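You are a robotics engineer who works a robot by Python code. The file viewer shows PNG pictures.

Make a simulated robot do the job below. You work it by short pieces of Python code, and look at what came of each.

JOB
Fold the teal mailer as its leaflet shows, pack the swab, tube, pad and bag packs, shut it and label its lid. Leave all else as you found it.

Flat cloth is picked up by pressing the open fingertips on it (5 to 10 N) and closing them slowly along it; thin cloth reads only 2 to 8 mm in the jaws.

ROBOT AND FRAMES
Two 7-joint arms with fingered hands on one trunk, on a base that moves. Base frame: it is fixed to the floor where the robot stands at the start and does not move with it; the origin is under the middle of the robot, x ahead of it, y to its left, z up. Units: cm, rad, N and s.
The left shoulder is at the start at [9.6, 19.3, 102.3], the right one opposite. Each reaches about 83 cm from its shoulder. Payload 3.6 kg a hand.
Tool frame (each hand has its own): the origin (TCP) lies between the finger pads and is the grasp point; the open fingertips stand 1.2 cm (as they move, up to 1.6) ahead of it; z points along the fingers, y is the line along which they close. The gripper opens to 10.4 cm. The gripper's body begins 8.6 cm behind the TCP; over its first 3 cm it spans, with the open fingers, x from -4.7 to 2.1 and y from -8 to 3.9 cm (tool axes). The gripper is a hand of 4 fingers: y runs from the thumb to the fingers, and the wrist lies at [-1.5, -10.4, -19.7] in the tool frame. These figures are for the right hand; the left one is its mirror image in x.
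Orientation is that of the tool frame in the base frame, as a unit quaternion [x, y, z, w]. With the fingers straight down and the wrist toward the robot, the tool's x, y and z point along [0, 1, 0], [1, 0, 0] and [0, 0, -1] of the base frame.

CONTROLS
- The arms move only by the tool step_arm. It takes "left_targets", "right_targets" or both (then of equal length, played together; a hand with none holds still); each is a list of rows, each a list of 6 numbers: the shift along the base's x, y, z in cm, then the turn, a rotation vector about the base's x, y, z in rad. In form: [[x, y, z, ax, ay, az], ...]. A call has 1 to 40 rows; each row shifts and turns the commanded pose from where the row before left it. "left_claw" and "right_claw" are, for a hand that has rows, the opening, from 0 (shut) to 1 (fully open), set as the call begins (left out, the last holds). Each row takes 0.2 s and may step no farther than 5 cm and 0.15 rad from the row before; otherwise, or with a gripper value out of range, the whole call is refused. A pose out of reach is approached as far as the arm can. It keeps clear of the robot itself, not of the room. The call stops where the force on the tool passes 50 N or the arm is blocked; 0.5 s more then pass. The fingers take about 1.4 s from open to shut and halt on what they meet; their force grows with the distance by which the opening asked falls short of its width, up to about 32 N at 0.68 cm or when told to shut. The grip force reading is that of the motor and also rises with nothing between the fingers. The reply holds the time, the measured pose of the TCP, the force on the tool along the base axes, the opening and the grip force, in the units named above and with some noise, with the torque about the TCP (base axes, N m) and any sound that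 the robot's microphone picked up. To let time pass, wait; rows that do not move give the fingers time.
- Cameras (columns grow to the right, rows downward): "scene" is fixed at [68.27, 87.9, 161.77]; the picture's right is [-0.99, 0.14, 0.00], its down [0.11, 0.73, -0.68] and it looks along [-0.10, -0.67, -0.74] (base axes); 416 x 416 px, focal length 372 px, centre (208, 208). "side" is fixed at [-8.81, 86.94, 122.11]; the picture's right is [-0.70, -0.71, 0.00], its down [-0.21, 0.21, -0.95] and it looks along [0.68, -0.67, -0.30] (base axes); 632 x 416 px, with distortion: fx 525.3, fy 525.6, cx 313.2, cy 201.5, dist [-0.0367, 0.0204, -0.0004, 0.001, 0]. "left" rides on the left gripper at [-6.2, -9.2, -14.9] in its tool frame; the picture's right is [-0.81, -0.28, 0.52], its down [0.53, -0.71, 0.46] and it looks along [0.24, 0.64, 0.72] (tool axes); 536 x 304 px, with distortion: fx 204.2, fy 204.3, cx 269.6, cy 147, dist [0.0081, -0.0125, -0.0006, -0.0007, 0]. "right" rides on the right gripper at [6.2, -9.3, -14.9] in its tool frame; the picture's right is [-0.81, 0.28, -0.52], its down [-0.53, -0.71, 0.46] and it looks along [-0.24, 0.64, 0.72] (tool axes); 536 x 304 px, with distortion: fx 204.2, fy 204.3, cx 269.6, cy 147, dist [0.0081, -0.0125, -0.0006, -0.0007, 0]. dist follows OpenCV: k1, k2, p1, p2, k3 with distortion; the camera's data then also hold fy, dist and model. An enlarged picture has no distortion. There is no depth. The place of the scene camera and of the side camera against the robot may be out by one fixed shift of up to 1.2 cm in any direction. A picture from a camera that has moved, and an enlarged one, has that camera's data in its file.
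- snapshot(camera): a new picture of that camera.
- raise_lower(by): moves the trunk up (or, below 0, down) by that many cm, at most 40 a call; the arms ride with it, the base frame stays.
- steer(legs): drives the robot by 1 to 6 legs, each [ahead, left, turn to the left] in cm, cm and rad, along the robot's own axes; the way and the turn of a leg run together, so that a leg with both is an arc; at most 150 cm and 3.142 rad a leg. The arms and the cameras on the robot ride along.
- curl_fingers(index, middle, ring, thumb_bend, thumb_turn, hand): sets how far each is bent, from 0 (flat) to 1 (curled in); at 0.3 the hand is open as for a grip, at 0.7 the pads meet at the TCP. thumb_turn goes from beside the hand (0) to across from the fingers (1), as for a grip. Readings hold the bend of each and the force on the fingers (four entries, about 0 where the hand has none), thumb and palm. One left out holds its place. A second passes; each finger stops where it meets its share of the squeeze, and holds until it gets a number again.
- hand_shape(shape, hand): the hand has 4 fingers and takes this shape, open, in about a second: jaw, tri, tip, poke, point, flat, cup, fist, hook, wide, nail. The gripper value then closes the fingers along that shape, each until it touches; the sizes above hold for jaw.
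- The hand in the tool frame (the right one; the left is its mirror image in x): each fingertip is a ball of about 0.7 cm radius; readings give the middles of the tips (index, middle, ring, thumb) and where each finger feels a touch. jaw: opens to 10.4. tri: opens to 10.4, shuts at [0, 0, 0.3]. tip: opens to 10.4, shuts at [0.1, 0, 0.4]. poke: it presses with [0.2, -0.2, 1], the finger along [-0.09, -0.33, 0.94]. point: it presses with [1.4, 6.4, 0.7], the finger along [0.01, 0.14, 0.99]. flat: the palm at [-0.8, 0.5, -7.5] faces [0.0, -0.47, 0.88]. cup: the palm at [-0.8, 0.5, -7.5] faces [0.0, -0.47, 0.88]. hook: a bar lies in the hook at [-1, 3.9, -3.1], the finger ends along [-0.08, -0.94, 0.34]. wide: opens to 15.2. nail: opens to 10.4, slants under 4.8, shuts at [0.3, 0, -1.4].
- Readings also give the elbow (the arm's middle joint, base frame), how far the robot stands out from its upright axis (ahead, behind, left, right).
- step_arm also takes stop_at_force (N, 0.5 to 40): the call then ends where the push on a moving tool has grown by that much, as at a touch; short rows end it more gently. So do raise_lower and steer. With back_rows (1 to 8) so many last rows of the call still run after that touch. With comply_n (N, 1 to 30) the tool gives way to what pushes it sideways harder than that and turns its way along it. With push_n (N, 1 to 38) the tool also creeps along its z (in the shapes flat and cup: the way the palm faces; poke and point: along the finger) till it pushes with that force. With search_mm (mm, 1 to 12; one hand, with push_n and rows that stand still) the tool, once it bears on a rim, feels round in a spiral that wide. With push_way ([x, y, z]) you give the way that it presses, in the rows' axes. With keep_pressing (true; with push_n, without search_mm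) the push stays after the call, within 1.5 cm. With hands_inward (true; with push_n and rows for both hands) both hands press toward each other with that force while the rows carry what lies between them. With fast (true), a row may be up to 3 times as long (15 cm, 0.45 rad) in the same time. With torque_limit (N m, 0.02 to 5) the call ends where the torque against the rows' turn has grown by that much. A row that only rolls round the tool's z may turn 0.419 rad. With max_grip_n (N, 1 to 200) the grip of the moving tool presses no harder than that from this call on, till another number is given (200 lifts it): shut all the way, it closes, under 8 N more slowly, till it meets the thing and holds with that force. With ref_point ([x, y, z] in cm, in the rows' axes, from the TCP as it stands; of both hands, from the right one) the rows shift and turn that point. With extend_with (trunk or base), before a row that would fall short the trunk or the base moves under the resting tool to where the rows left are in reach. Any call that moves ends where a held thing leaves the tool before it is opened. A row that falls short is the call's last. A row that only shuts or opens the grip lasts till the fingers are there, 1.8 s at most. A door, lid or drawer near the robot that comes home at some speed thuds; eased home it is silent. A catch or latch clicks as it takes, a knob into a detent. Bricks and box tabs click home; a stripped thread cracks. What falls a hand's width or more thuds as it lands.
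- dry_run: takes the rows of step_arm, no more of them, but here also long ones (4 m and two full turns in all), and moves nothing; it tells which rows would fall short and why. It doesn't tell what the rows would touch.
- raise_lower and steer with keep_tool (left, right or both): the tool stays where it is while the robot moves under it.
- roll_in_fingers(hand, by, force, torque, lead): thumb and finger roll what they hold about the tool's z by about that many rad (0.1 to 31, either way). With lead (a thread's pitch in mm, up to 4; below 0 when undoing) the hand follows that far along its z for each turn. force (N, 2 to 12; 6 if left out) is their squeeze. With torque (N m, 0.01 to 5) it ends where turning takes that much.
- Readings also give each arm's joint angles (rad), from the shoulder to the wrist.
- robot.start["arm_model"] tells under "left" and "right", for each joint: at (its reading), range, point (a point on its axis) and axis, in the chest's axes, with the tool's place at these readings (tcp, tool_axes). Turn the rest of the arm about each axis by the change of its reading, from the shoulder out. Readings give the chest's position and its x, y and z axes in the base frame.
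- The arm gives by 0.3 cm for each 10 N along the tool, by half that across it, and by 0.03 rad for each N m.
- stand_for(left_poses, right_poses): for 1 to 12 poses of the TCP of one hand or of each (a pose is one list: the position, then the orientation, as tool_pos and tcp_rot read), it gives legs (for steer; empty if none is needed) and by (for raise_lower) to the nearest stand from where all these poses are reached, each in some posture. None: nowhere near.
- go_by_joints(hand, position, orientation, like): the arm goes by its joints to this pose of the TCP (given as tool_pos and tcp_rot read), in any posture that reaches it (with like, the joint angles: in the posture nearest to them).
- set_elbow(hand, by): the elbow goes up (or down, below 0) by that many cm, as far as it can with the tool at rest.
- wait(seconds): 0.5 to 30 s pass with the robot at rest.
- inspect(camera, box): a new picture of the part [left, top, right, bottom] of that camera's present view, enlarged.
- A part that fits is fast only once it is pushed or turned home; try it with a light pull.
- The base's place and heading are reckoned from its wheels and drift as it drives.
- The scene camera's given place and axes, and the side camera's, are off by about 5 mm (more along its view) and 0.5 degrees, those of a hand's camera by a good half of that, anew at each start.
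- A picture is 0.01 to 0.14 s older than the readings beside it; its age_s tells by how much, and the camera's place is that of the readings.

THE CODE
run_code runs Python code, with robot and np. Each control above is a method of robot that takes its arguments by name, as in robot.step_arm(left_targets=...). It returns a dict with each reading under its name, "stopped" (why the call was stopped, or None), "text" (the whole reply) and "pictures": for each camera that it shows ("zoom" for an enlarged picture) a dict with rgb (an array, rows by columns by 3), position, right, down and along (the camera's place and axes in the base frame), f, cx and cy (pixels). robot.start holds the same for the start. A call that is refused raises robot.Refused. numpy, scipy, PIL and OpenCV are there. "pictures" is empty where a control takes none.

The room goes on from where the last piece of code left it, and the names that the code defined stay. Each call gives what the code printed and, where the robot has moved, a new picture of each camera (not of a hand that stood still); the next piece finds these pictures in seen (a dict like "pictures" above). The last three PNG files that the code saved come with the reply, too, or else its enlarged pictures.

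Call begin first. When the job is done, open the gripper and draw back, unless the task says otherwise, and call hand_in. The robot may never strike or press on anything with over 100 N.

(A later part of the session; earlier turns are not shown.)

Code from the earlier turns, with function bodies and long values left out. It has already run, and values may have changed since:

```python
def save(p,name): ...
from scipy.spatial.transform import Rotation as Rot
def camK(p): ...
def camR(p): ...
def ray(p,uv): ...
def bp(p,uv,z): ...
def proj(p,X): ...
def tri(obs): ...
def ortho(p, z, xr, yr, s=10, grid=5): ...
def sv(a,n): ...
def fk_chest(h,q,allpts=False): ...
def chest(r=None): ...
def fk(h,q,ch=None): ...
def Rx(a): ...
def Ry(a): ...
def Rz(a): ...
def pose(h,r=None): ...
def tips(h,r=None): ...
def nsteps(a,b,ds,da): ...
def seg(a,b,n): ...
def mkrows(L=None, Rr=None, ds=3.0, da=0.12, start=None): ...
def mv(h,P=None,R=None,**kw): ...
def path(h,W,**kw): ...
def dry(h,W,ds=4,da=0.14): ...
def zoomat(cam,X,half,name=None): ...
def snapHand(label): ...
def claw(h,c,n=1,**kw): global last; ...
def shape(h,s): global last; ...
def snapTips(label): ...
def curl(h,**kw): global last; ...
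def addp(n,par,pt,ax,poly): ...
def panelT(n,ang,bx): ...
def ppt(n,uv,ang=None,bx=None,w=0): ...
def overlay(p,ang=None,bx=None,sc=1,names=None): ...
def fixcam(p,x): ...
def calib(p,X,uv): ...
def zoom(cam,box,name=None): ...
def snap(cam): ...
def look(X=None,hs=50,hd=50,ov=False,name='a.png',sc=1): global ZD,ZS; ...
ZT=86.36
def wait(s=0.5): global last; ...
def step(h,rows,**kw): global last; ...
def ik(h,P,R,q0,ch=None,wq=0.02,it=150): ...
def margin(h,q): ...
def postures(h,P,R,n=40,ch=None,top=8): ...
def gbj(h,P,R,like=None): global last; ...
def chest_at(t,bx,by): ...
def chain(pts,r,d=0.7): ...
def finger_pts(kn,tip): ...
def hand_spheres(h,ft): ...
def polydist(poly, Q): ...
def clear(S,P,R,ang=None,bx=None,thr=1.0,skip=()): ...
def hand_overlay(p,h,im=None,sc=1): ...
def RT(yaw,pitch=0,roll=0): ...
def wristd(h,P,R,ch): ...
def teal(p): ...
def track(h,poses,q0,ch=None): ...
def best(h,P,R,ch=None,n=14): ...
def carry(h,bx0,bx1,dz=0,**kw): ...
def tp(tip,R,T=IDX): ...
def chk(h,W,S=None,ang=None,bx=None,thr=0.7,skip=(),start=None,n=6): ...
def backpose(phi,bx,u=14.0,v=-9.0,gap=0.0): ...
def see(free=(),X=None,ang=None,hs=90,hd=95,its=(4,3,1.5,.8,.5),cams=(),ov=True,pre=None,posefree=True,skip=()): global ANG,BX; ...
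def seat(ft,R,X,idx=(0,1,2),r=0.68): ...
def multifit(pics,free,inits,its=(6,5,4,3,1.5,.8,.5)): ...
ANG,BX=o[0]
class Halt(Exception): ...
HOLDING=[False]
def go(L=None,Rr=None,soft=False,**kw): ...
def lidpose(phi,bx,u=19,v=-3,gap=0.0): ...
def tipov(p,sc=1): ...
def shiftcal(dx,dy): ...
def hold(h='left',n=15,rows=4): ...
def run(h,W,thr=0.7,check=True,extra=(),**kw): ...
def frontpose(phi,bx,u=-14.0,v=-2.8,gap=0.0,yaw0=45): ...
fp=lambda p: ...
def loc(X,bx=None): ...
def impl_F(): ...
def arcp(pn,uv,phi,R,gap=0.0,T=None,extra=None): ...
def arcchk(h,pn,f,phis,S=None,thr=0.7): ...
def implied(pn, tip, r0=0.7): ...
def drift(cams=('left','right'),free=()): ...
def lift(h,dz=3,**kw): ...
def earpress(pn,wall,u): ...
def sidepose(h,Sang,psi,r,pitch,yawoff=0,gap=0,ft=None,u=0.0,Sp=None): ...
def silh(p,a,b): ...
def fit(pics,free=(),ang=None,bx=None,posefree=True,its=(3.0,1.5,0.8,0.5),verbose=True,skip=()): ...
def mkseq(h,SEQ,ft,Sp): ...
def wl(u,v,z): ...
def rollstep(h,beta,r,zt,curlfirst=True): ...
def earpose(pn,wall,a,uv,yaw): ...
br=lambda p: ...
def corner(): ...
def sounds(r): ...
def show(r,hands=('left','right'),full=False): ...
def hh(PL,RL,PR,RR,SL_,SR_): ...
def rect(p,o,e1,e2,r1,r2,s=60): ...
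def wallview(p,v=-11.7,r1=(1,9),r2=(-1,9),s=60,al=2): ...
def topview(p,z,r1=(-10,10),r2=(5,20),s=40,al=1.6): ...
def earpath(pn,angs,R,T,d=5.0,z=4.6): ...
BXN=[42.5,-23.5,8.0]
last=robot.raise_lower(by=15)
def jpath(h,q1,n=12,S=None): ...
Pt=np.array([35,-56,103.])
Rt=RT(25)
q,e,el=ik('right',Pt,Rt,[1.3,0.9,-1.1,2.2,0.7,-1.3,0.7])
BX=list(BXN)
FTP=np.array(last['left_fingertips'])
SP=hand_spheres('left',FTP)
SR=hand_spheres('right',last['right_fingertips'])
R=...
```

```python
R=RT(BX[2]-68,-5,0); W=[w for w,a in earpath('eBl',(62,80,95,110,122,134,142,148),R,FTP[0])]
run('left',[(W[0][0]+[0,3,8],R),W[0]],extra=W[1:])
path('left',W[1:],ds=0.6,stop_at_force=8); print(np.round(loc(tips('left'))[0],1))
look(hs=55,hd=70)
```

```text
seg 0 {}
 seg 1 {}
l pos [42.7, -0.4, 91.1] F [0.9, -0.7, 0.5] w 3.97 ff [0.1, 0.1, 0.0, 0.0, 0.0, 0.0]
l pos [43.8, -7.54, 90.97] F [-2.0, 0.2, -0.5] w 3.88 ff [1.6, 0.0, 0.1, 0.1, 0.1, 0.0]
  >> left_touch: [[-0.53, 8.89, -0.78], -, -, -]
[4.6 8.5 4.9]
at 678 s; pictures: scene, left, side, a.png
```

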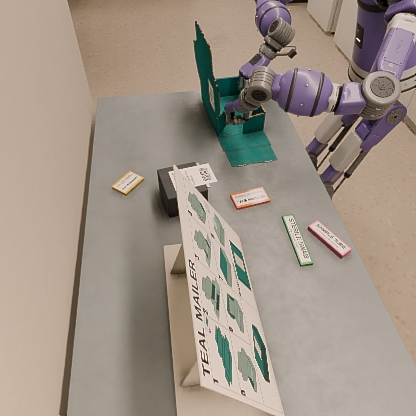

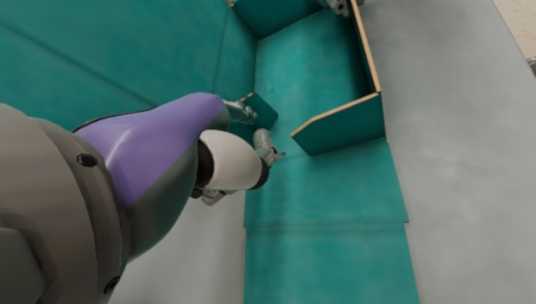

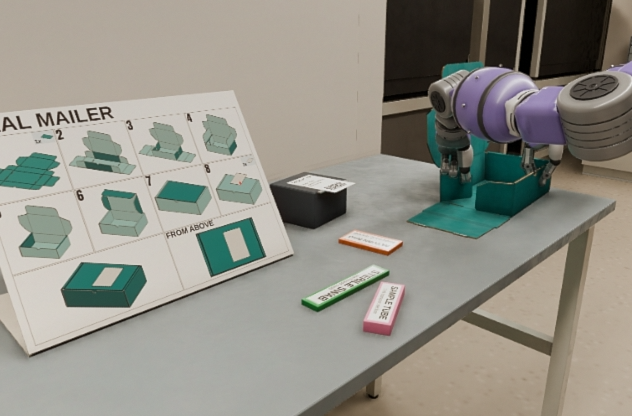

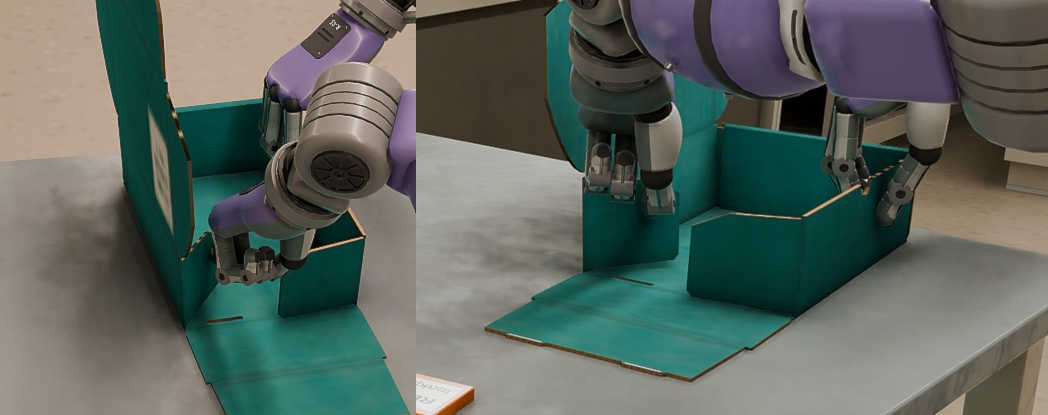

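```python
W2=[w for w,a in earpath('eBl',(152,135,115,95,75),R,FTP[0])]
path('left',W2[:1],ds=0.4,stop_at_force=6); print(np.round(loc(tips('left'))[0],1))
path('left',W2[1:],ds=1.0,quiet=True)
R2=RT(BX[2]-88,0,0); W=[w for w,a in earpath('eFl',(62,80,95,110,122,134,142,150),R2,FTP[0])]
run('left',[(W2[-1][0]+[0,2,0],R),(W[0][0]+[0,1,0],R2),W[0]],extra=W[1:],quiet=True)
path('left',W[1:],ds=0.6,stop_at_force=8); print(np.round(loc(tips('left'))[0],1))
look(hs=55,hd=70)
```

```text
l pos [44.02, -7.71, 90.74] F [-3.3, 3.2, 1.5] w 3.82 ff [2.9, 0.0, 0.0, 0.1, 0.0, 0.1]
  >> left_touch: [[-0.48, 8.88, -0.67], -, -, -]
[4.8 8.3 4.6]
 seg 0 {}
 seg 1 {}
 seg 2 {}
l pos [37.58, -7.86, 90.0] F [2.6, 4.3, 1.7] w 3.77 ff [5.0, 0.0, 0.0, 0.0, 0.0, 0.1]
  >> left_touch: [[-0.84, 8.67, -0.47], -, -, -]
[-4.   8.7  4.4]
at 686 s; pictures: scene, left, side, a.png
```

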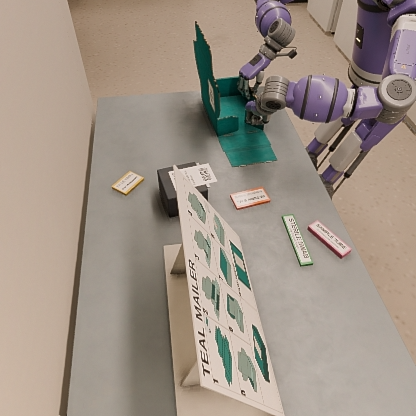

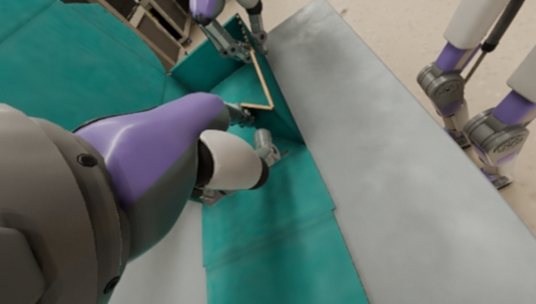

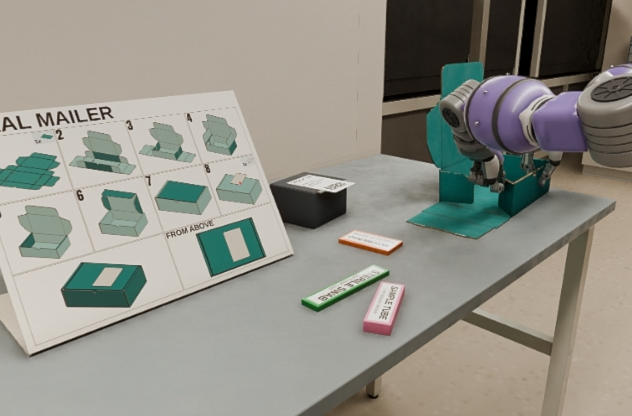

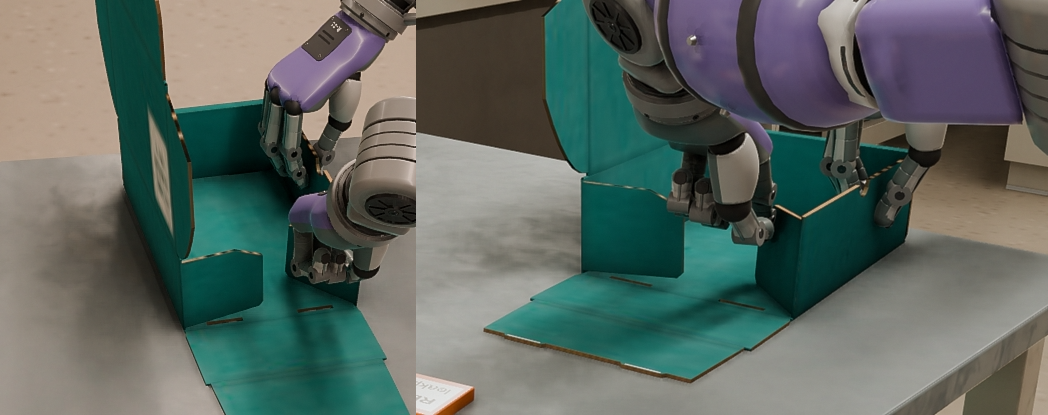

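```python
W2=[w for w,a in earpath('eFl',(135,115,95,75),R2,FTP[0])]
path('left',W2,ds=1.0,quiet=True)
mv('left',W2[-1][0]+[0,3,7],R2,quiet=True)
pics=see(free=('B',),its=(1.5,.8,.5),cams=('left','right'),hs=70,hd=85,skip=('eFl','eBl'))
a=zoomat('scene',wl(0,12.4,3),34)
sv(np.hstack([topview(pics[2],7.15),topview(pics[3],7.15)]),'b.png'); sv(np.hstack([topview(a,7.15),topview(a,0.1)]),'c.png')
```

```text
fit bx [ 43.16 -24.11   4.95] {'B': 85.6} n [193, 181, 168, 112] med 0.08
at 689 s; pictures: scene, left, side, a.png, b.png, c.png
```

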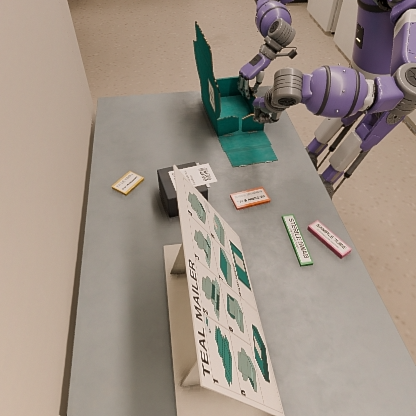

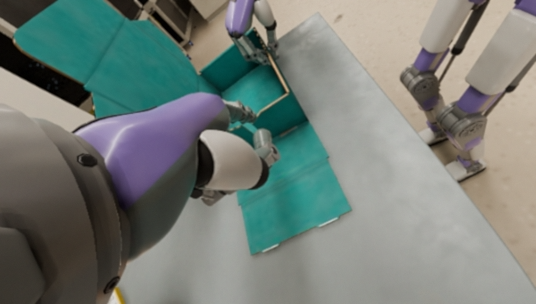

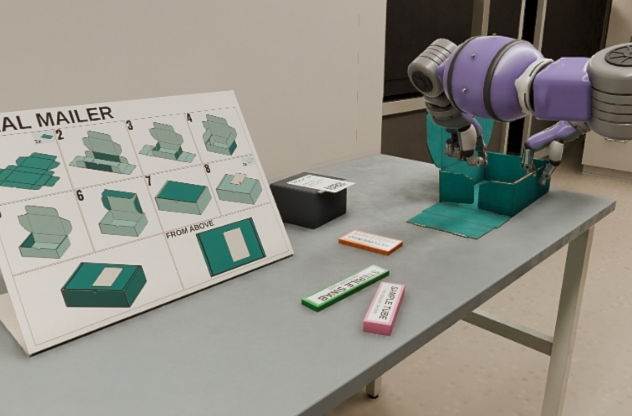

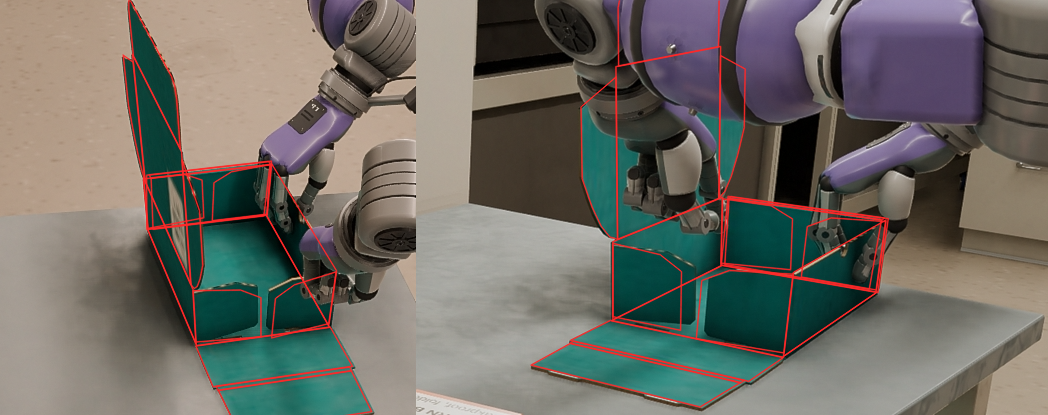

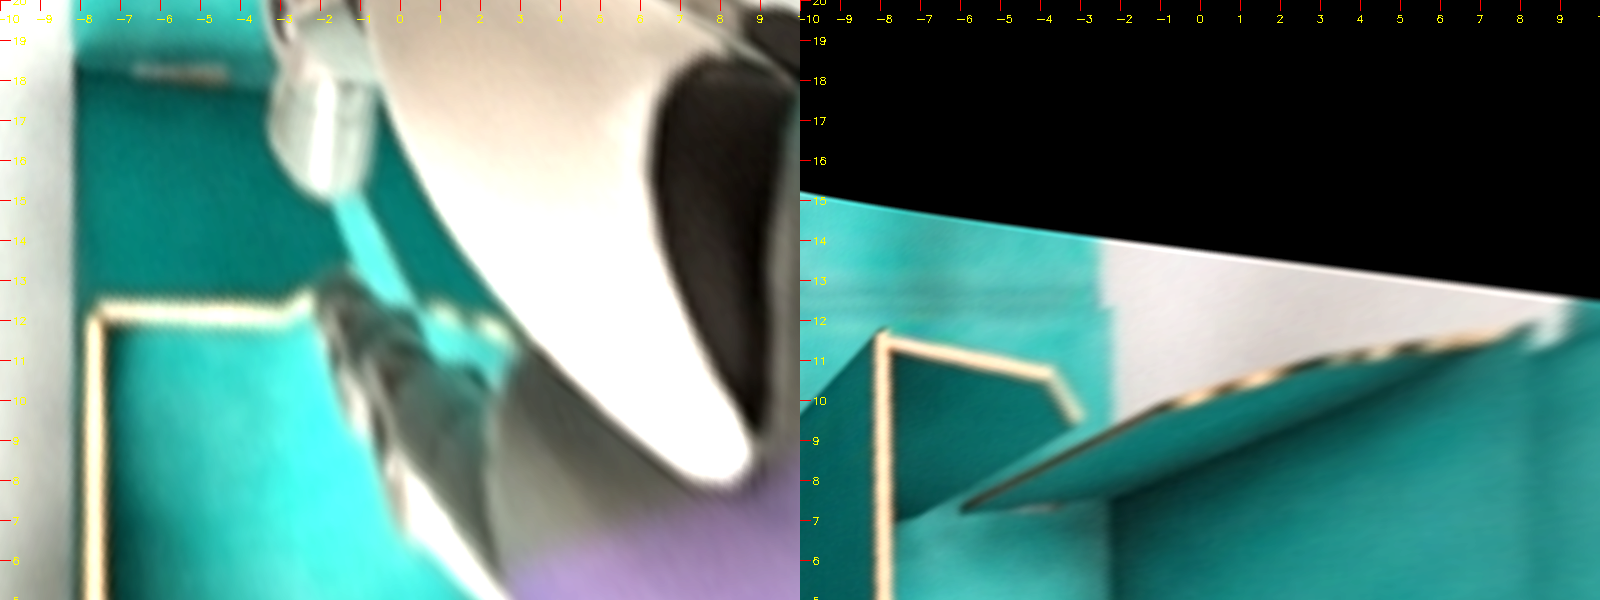

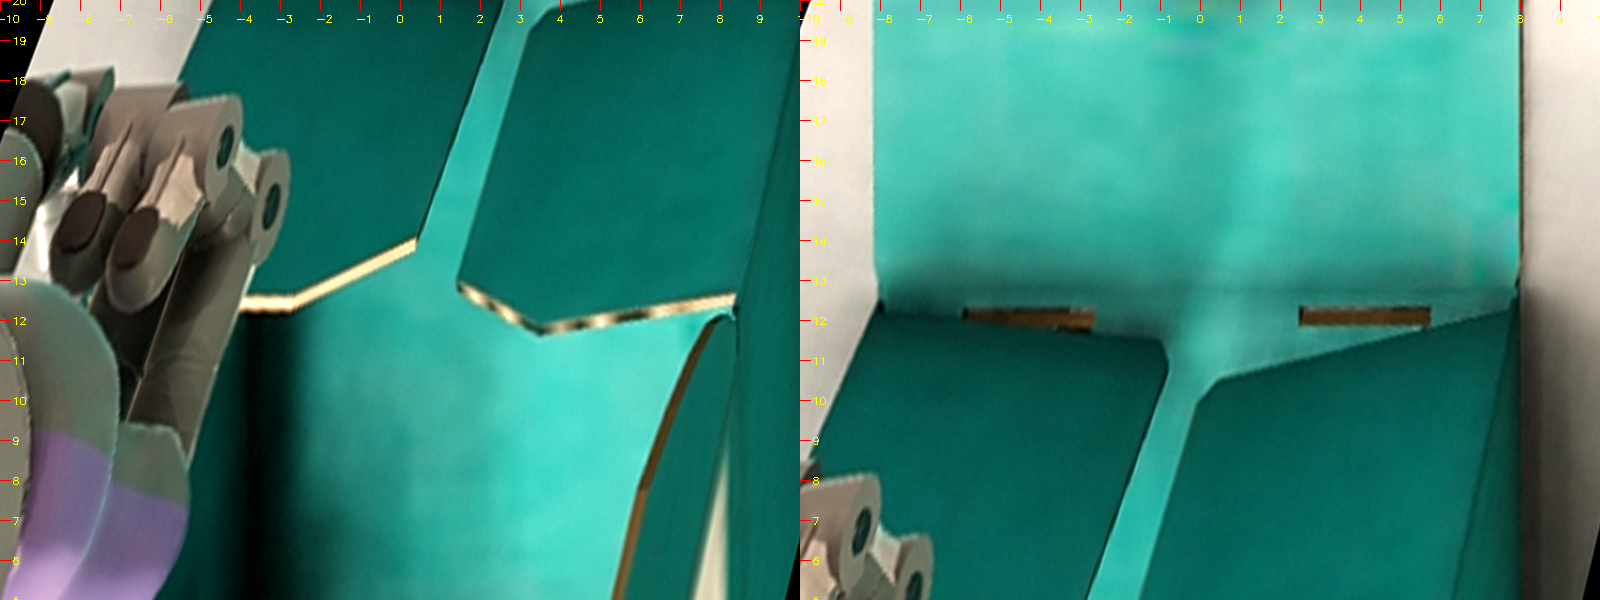

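```python
ANG.update(eFl=92,eBl=99)
def earin(pn,a,R,d=4.6,z=5.6,gap=0):
    sg=1 if pn[1]=='B' else -1; A={**ANG,pn:a}
    uv=(sg*(7.85+z),12.1+d); Rp,t=panelT(pn,A,BX); w=0.7
    for i in range(40):
        P=ppt(pn,uv,A,w=w)-R@FTP[0]
        c=[x[2] for x in clear(SP,P,R,ang=A,thr=3) if x[0]=='index' and x[1]==pn]
        if min(c)>=gap-0.04: break
        w+=0.05
    return P,R
R=RT(BX[2]-70,-22,0)
W=[earin('eBl',112,R),earin('eBl',99,R),earin('eBl',88,R)]
for w in W: print(np.round(loc(w[0]+R@FTP[0]),2))
run('left',[(W[0][0]+[0,0,5],R),W[0]],extra=W[1:],quiet=True,stop_at_force=4)
path('left',W[1:],ds=0.3,stop_at_force=4); print(np.round(loc(tips('left'))[0],1))
path('left',[earin('eBl',104,R),(W[0][0]+[0,0,5],R)],ds=1,quiet=True)
a=zoomat('scene',wl(0,12.4,3),34); r_=snap('right')
sv(np.hstack([topview(a,7.15),topview(a,0.1)]),'c.png'); sv(np.hstack([topview(snap('left'),7.15),topview(r_,7.15)]),'b.png')
```

```text
[4.29 9.73 5.89]
[ 3.86 10.69  5.92]
[ 3.67 11.56  5.94]
 seg 0 {}
 seg 1 {}
l pos [42.96, -4.83, 94.34] F [0.6, 0.1, 0.0] w 3.98 ff [0.2, 0.1, 0.1, 0.0, 0.0, 0.0]
[ 3.5 11.2  6. ]
at 700 s; pictures: scene, left, side, c.png, b.png
```

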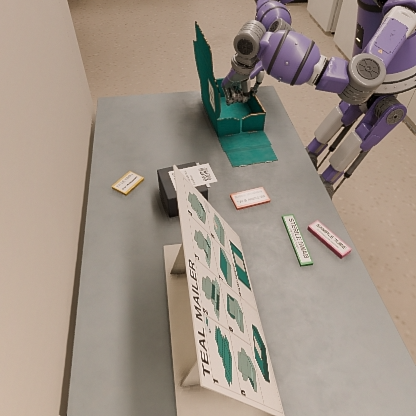

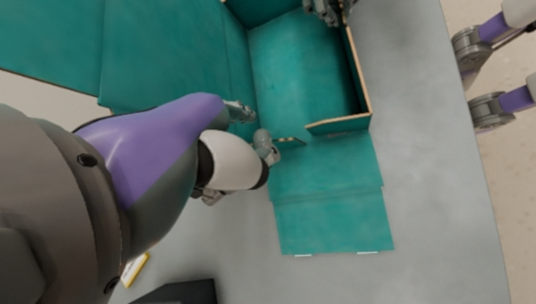

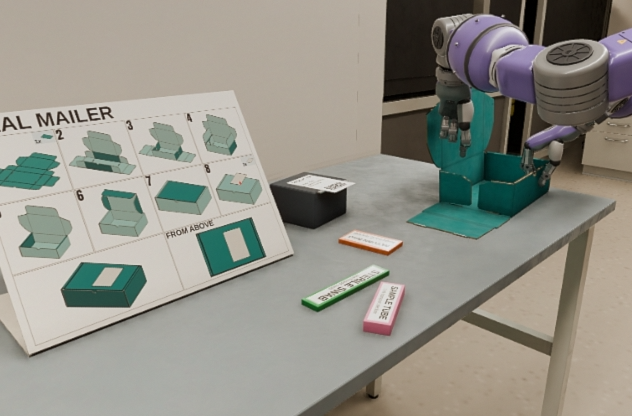

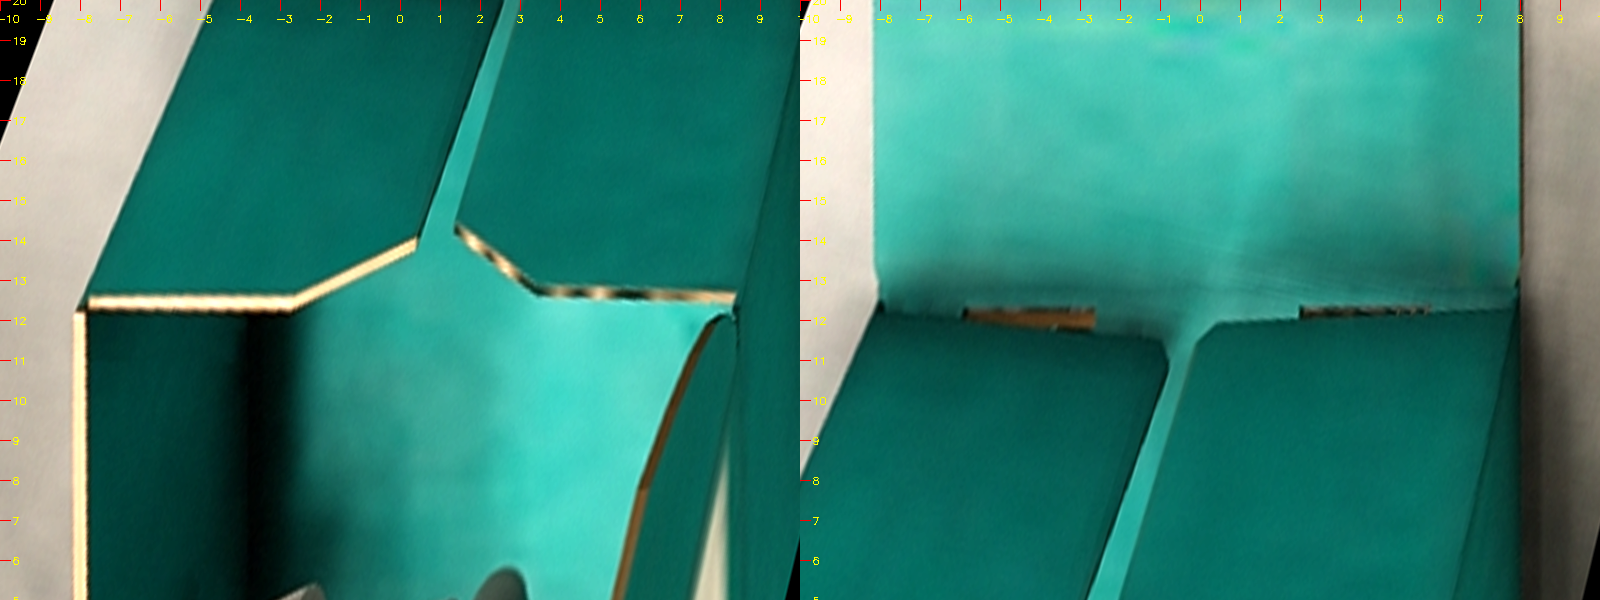

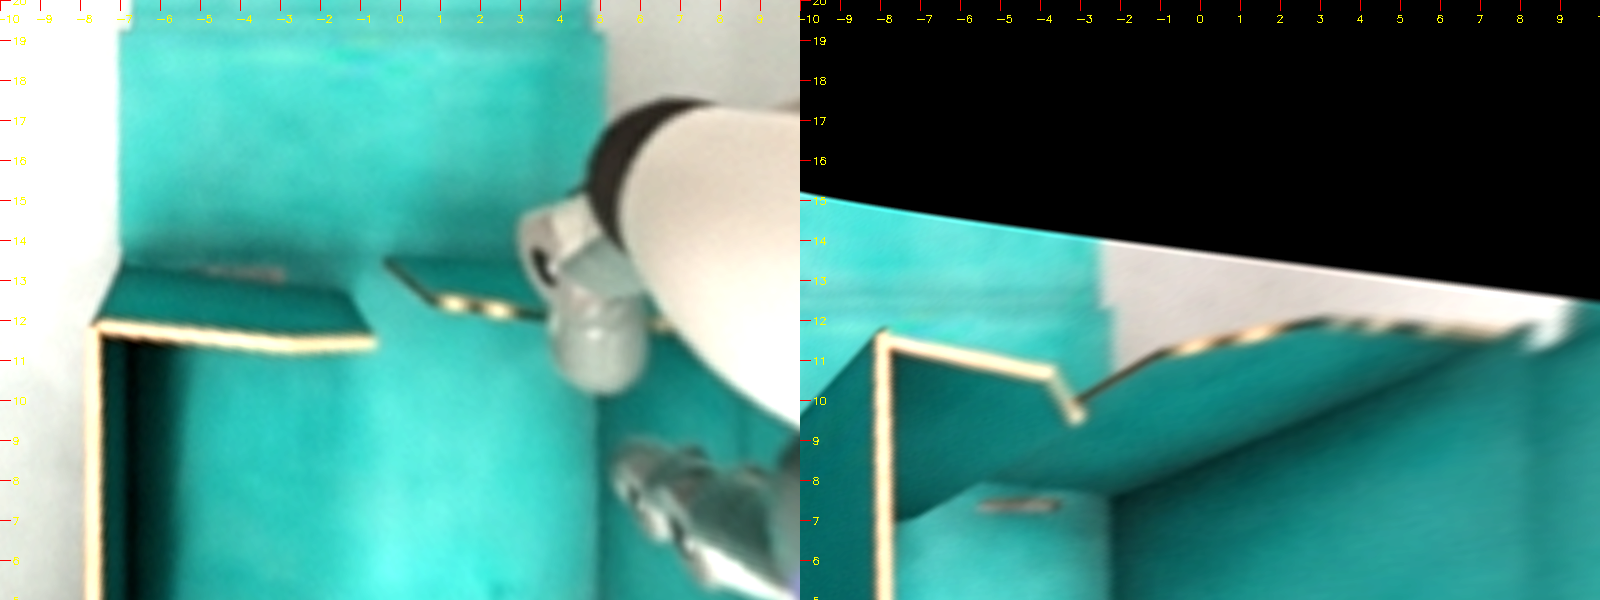

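```python
ANG.update(eFl=94,eBl=87)
Rb=R; R=RT(BX[2]-85,-20,0)
W=[earin('eFl',108,R),earin('eFl',96,R),earin('eFl',88,R)]
for w in W: print(np.round(loc(w[0]+R@FTP[0]),2))
run('left',[(W[0][0]+[0,0,5],R),W[0]],extra=W[1:],quiet=True,stop_at_force=4)
path('left',W[1:],ds=0.3,stop_at_force=4); print(np.round(loc(tips('left'))[0],1))
path('left',[earin('eFl',102,R),(W[0][0]+[0,0,5],R)],ds=1,quiet=True)
a=zoomat('scene',wl(0,12.4,3),34); r_=snap('right')
sv(np.hstack([topview(a,7.15),topview(a,0.1)]),'c.png'); sv(np.hstack([topview(snap('left'),7.15),topview(r_,7.15)]),'b.png')
run('left',[(wl(-4,30,12),RT(BX[2]-88,10))])
shape('left','flat'); wait(1.0); print(last['left_fingertips'],last['left_joint angles'])
```

```text
[-3.69 10.01  5.6 ]
[-3.35 10.92  5.6 ]
[-3.23 11.56  5.6 ]
 seg 0 {}
 seg 1 {}
l pos [38.55, -4.75, 93.67] F [-0.1, -0.2, 1.1] w 3.96 ff [0.2, 0.1, 0.0, 0.0, 0.0, 0.1]
[-2.9 11.4  5.6]
 seg 0 {}
l pos [36.78, 5.57, 98.31] F [0.0, -0.8, 0.5] w 3.97 ff [0.0, 0.0, 0.0, 0.0, 0.0, 0.0]
[[-1.18, 9.56, -2.49], [1.04, 10.69, -1.97], [3.33, 9.81, -2.38], [-3.96, 5.72, -4.67]] [0.911, 1.18, -0.555, 1.325, 2.053, -1.51, -1.506]
at 711 s; pictures: scene, left, side, c.png, b.png
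```

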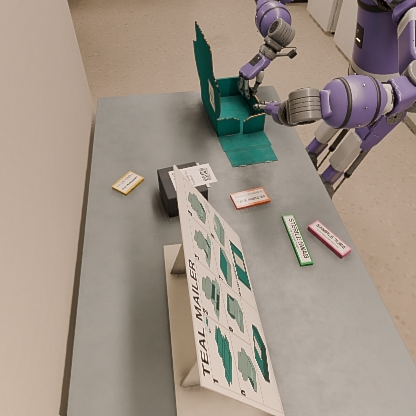

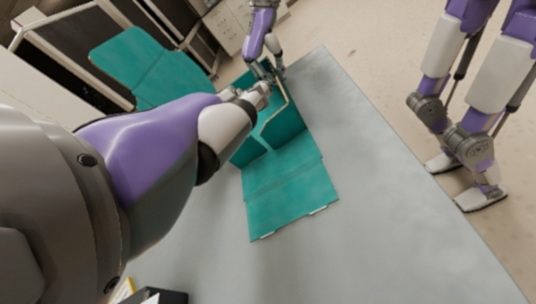

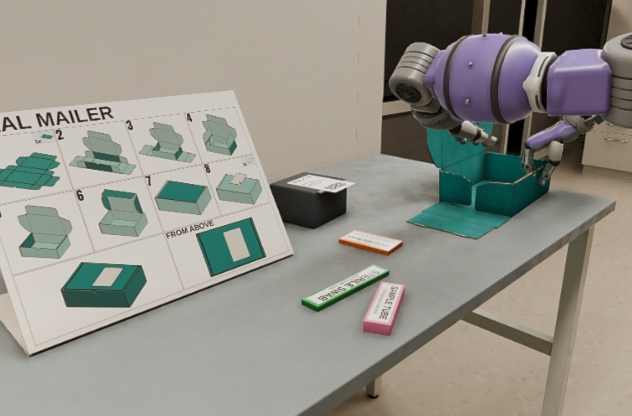

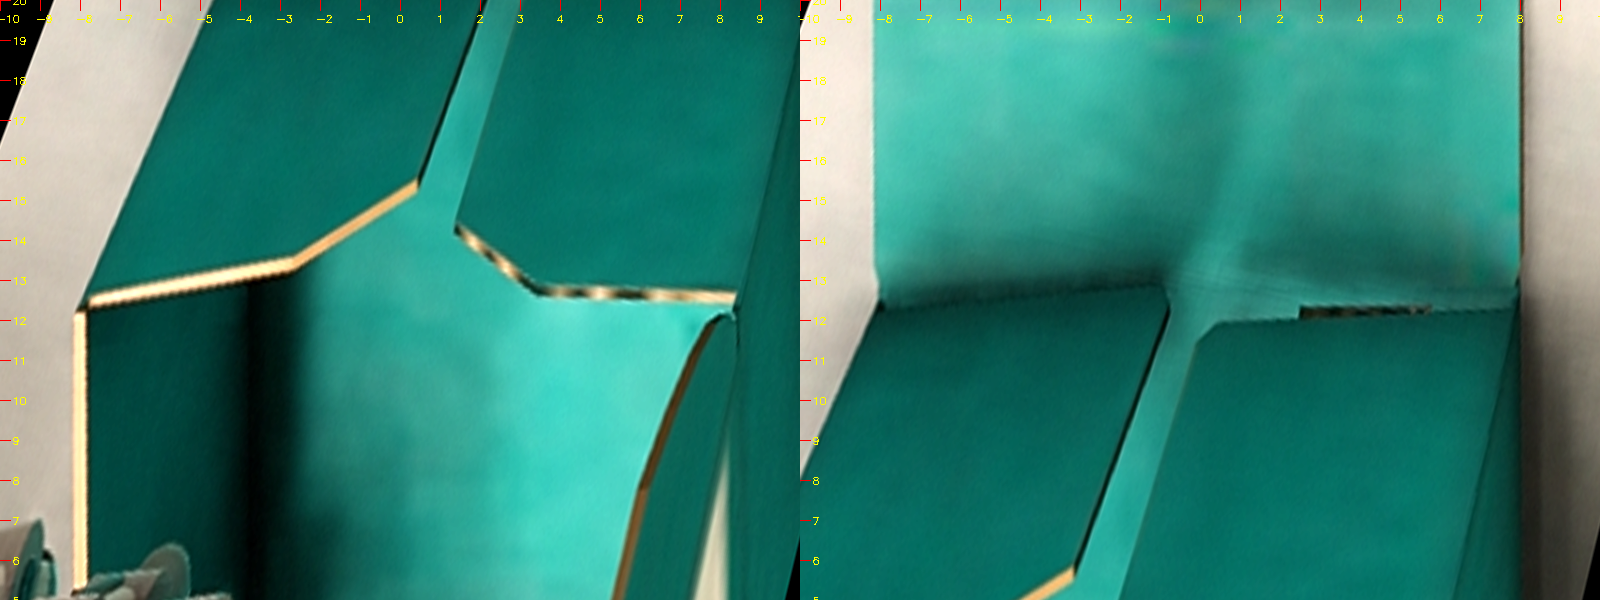

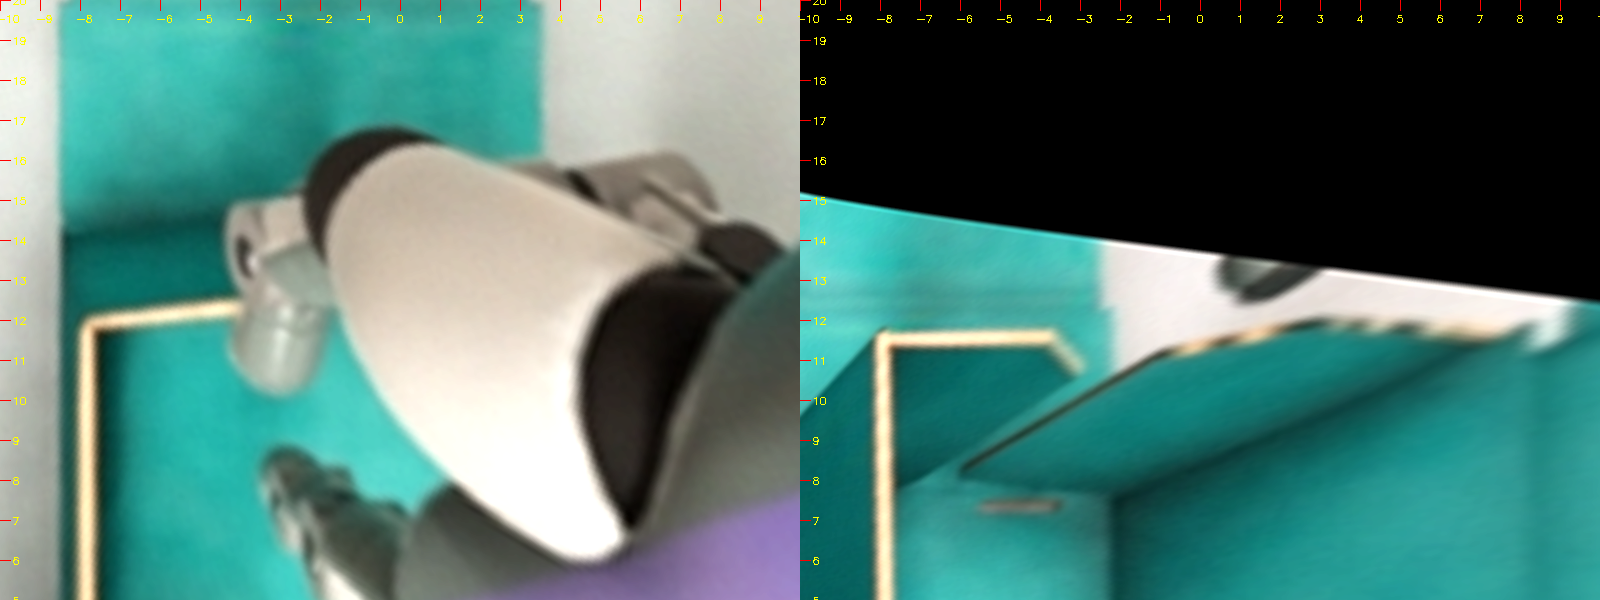

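```python
FTL=np.array(last['left_fingertips']); SFL=hand_spheres('left',FTL)
R=RT(BX[2]-90,15)
Wn=[(wl(-2.9,16,4.5)-R@FTL[1],R),(wl(-2.9,12.95,4.5)-R@FTL[1],R)]
run('left',Wn[:1],extra=Wn[1:],quiet=True); path('left',Wn[1:],ds=0.4,stop_at_force=4); print(np.round(loc(tips('left')),1))
path('left',Wn[:1],quiet=True)
a=zoomat('scene',wl(0,12.4,3),34); sv(np.hstack([topview(a,7.15),topview(a,0.1)]),'c.png')
R=RT(BX[2]-90,14)
P0=seat(FTL,R,wl(-4.0,30.2,-0.28+0.5))
print(np.round(loc(P0+FTL@R.T),1))
run('left',[(P0+[0,0,4.5],R),(P0,R)],ds=1.5,stop_at_force=4)
print(np.round(loc(tips('left')),1),last['left_joint angles'])
look([BX[0]-3,BX[1]+22,ZT+4],hs=60,hd=70)
```

```text
seg 0 {}
l pos [37.05, -1.58, 86.26] F [0.1, 0.5, 0.3] w 9.58 ff [0.0, 0.1, 0.1, 0.1, 0.0, 0.1]
[[-5.3 14.4  4.8]
 [-3.1 13.2  4.6]
 [-0.8 14.1  4.8]
 [-8.1 18.6  5.9]]
[[-6.2 30.7  1.1]
 [-4.  29.5  0.9]
 [-1.7 30.4  1.1]
 [-9.  35.   2.3]]
 seg 0 {}
 seg 1 {'middle-TABLE': 0.5, 'ring-TABLE': 0.7}
left hand would fall short: row 2 (row 2: the arm is stretched; short by 4.6 cm and 0.0 rad; the last pose is in reach with the trunk moved by -15.0 cm; with extend_with the robot looks for a place from which the rows are in reach)
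left fingertips at the last pose, as now bent (base frame): [[34.3, 5.9, 87.6], [36.7, 4.9, 87.3], [38.8, 6.1, 87.5], [31.1, 9.9, 88.8]]
Traceback (most recent call last):
  File "code122", line 10, in <module>
    run('left',[(P0+[0,0,4.5],R),(P0,R)],ds=1.5,stop_at_force=4)
    ~~~^^^^^^^^^^^^^^^^^^^^^^^^^^^^^^^^^^^^^^^^^^^^^^^^^^^^^^^^^
  File "code53", line 10, in run
    if 'every row' not in t: print(t); raise Halt('dry')
                                       ^^^^^^^^^^^^^^^^^
Halt: dry
at 716 s; pictures: scene, left, side, c.png
```

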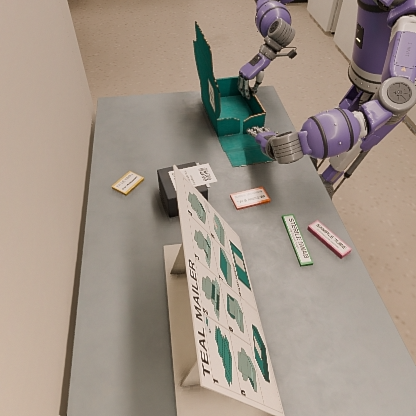

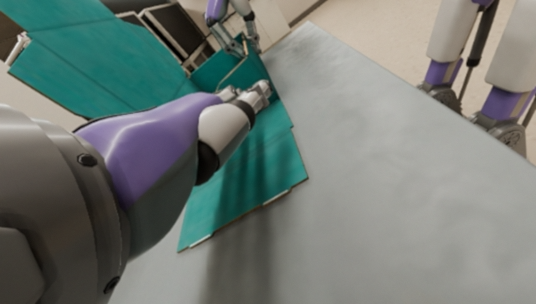

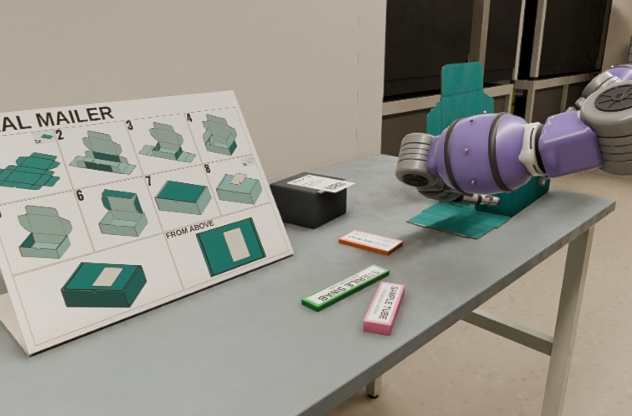

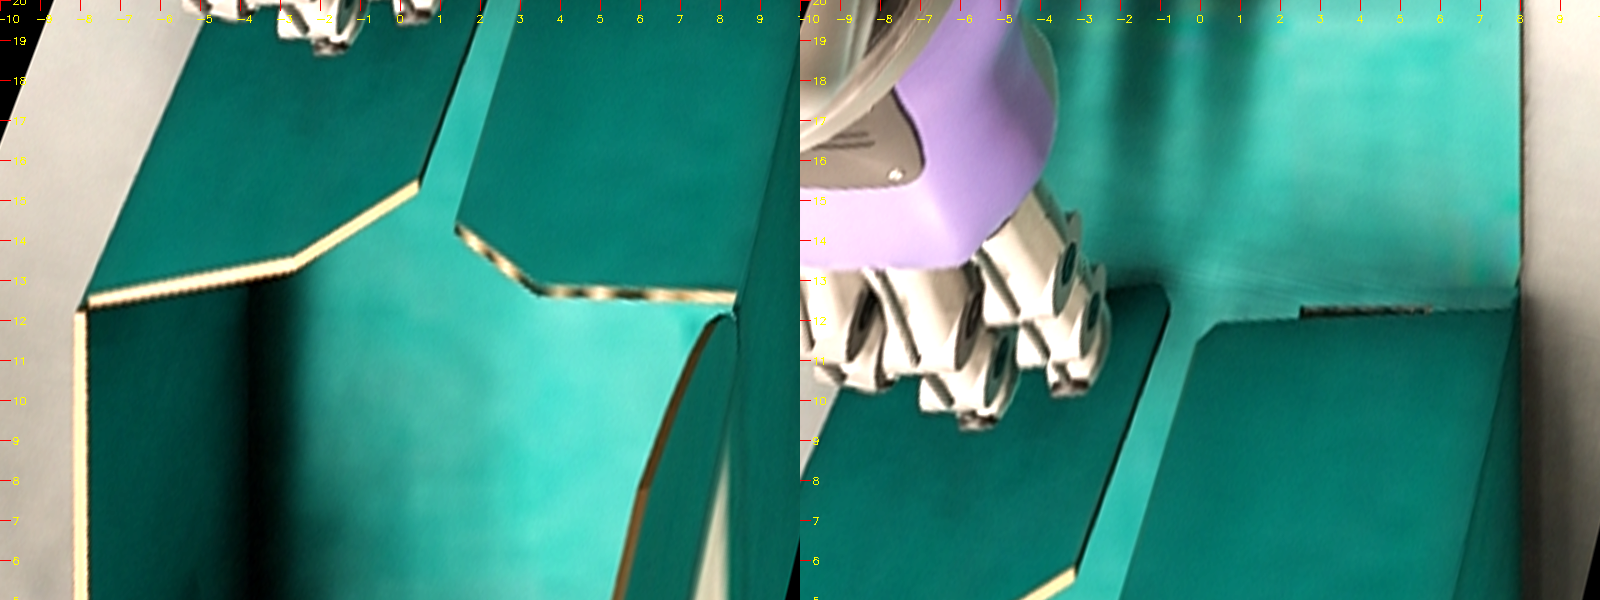

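```python
R=RT(BX[2]-90,15)
path('left',[(wl(-2.9,12.4,4.5)-R@FTL[1],R)],ds=0.4,stop_at_force=4); print(np.round(loc(tips('left')),1))
path('left',Wn[:1],quiet=True)
a=zoomat('scene',wl(0,12.4,3),34); sv(np.hstack([topview(a,7.15),topview(a,0.1)]),'c.png')
R=RT(BX[2]-62,14)
P0=seat(FTL,R,wl(-6.5,30.5,-0.28+0.5))
print(np.round(loc(P0+FTL@R.T),1))
run('left',[(P0+[0,0,4.5],R),(P0,R)],ds=1.5,stop_at_force=4)
print(np.round(loc(tips('left')),1),last['left_joint angles'])
look([BX[0]-3,BX[1]+22,ZT+4],hs=60,hd=70)
```

```text
l pos [37.29, -2.38, 86.19] F [0.9, 0.1, -0.5] w 9.58 ff [0.0, 0.1, 0.0, 0.1, 0.0, 0.1]
[[-5.2 13.5  4.7]
 [-3.  12.3  4.4]
 [-0.7 13.3  4.6]
 [-8.  17.8  5.8]]
[[ -8.7  29.9   1.1]
 [ -6.2  29.8   0.9]
 [ -4.6  31.8   1.1]
 [-13.2  32.3   2.3]]
 seg 0 {}
 seg 1 {'middle-TABLE': 0.5, 'ring-TABLE': 0.7}
l pos [28.26, 13.06, 82.81] F [0.0, 0.4, -0.3] w 9.58 ff [0.0, 0.1, 0.0, 0.0, 0.0, 0.0]
[[ -8.6  30.1   1.2]
 [ -6.1  30.1   0.9]
 [ -4.5  32.    1.1]
 [-13.1  32.5   2.4]] [0.101, 1.21, -0.222, 1.216, 2.395, -1.047, -1.848]
at 727 s; pictures: scene, left, side, c.png, a.png
```

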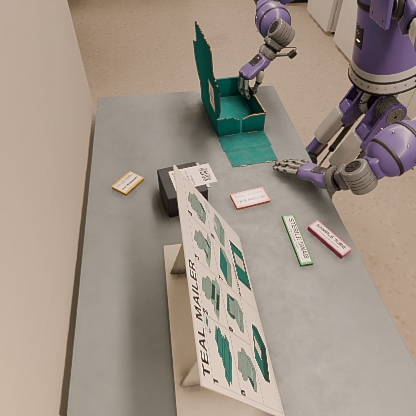

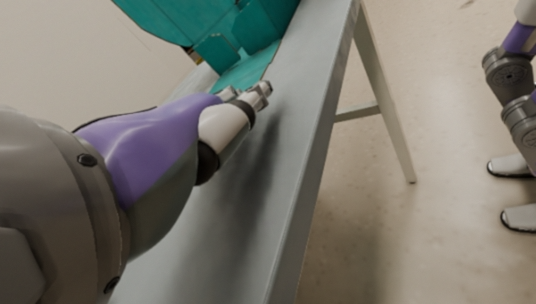

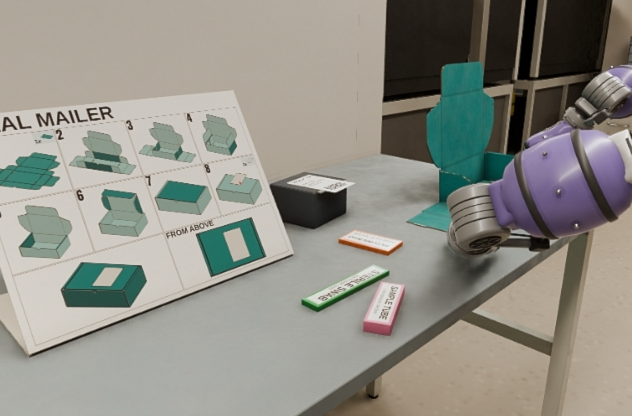

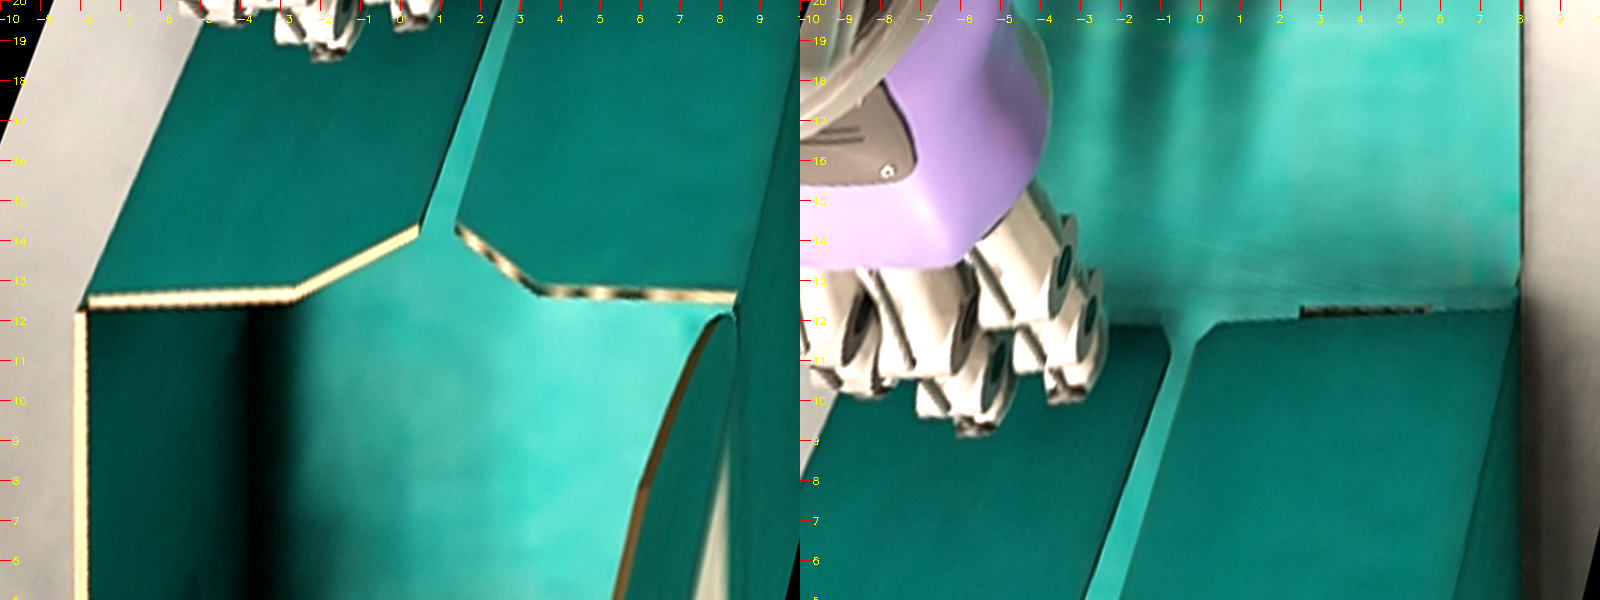

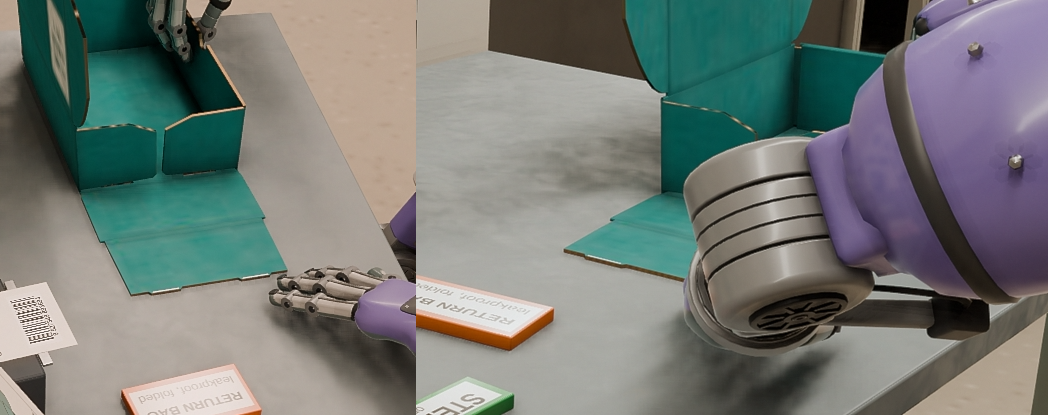

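```python
ANG.update(eFl=90,eBl=88)
PR0,RR0=pose('right'); PR0=PR0+[0,0,0.1]
ax=Rz(BX[2])@[0,1,0]; piv=wl(8.0,0,-0.28)
def tilt(a):
    Rm=Rot.from_rotvec(ax*np.radians(a)).as_matrix(); return piv+Rm@(PR0-piv),Rm@RR0
print(loc(tilt(14)[0]),loc(PR0))
lift('right',0.5); show(last,['right'])
run('right',[tilt(a) for a in (4,9,14)],check=False,ds=0.5)
look([BX[0]-3,BX[1]+22,ZT+4],hs=60,hd=70)
```

```text
[-6.3  -3.73  7.67] [-7.8  -3.73  3.97]
r pos [35.67, -28.57, 90.33] F [0.6, 1.5, 3.2] w 0.0 ff [13.4, 4.9, 1.6, 0.0, 19.5, 0.0]
  >> right_touch: [[0.52, 0.38, 0.31], [-1.08, -0.07, 0.41], [-2.76, -0.31, 0.03], [-0.15, -0.08, 0.34]]
r pos [37.01, -28.41, 94.04] F [0.2, 0.2, 0.1] w 0.0 ff [12.5, 4.8, 1.8, 0.0, 19.1, 0.1]
  >> right_touch: [[0.57, 0.44, 0.25], [-1.1, 0.16, 0.38], [-2.74, -0.3, 0.03], [-0.08, -0.05, 0.35]]
at 730 s; pictures: scene, right, side, a.png
```

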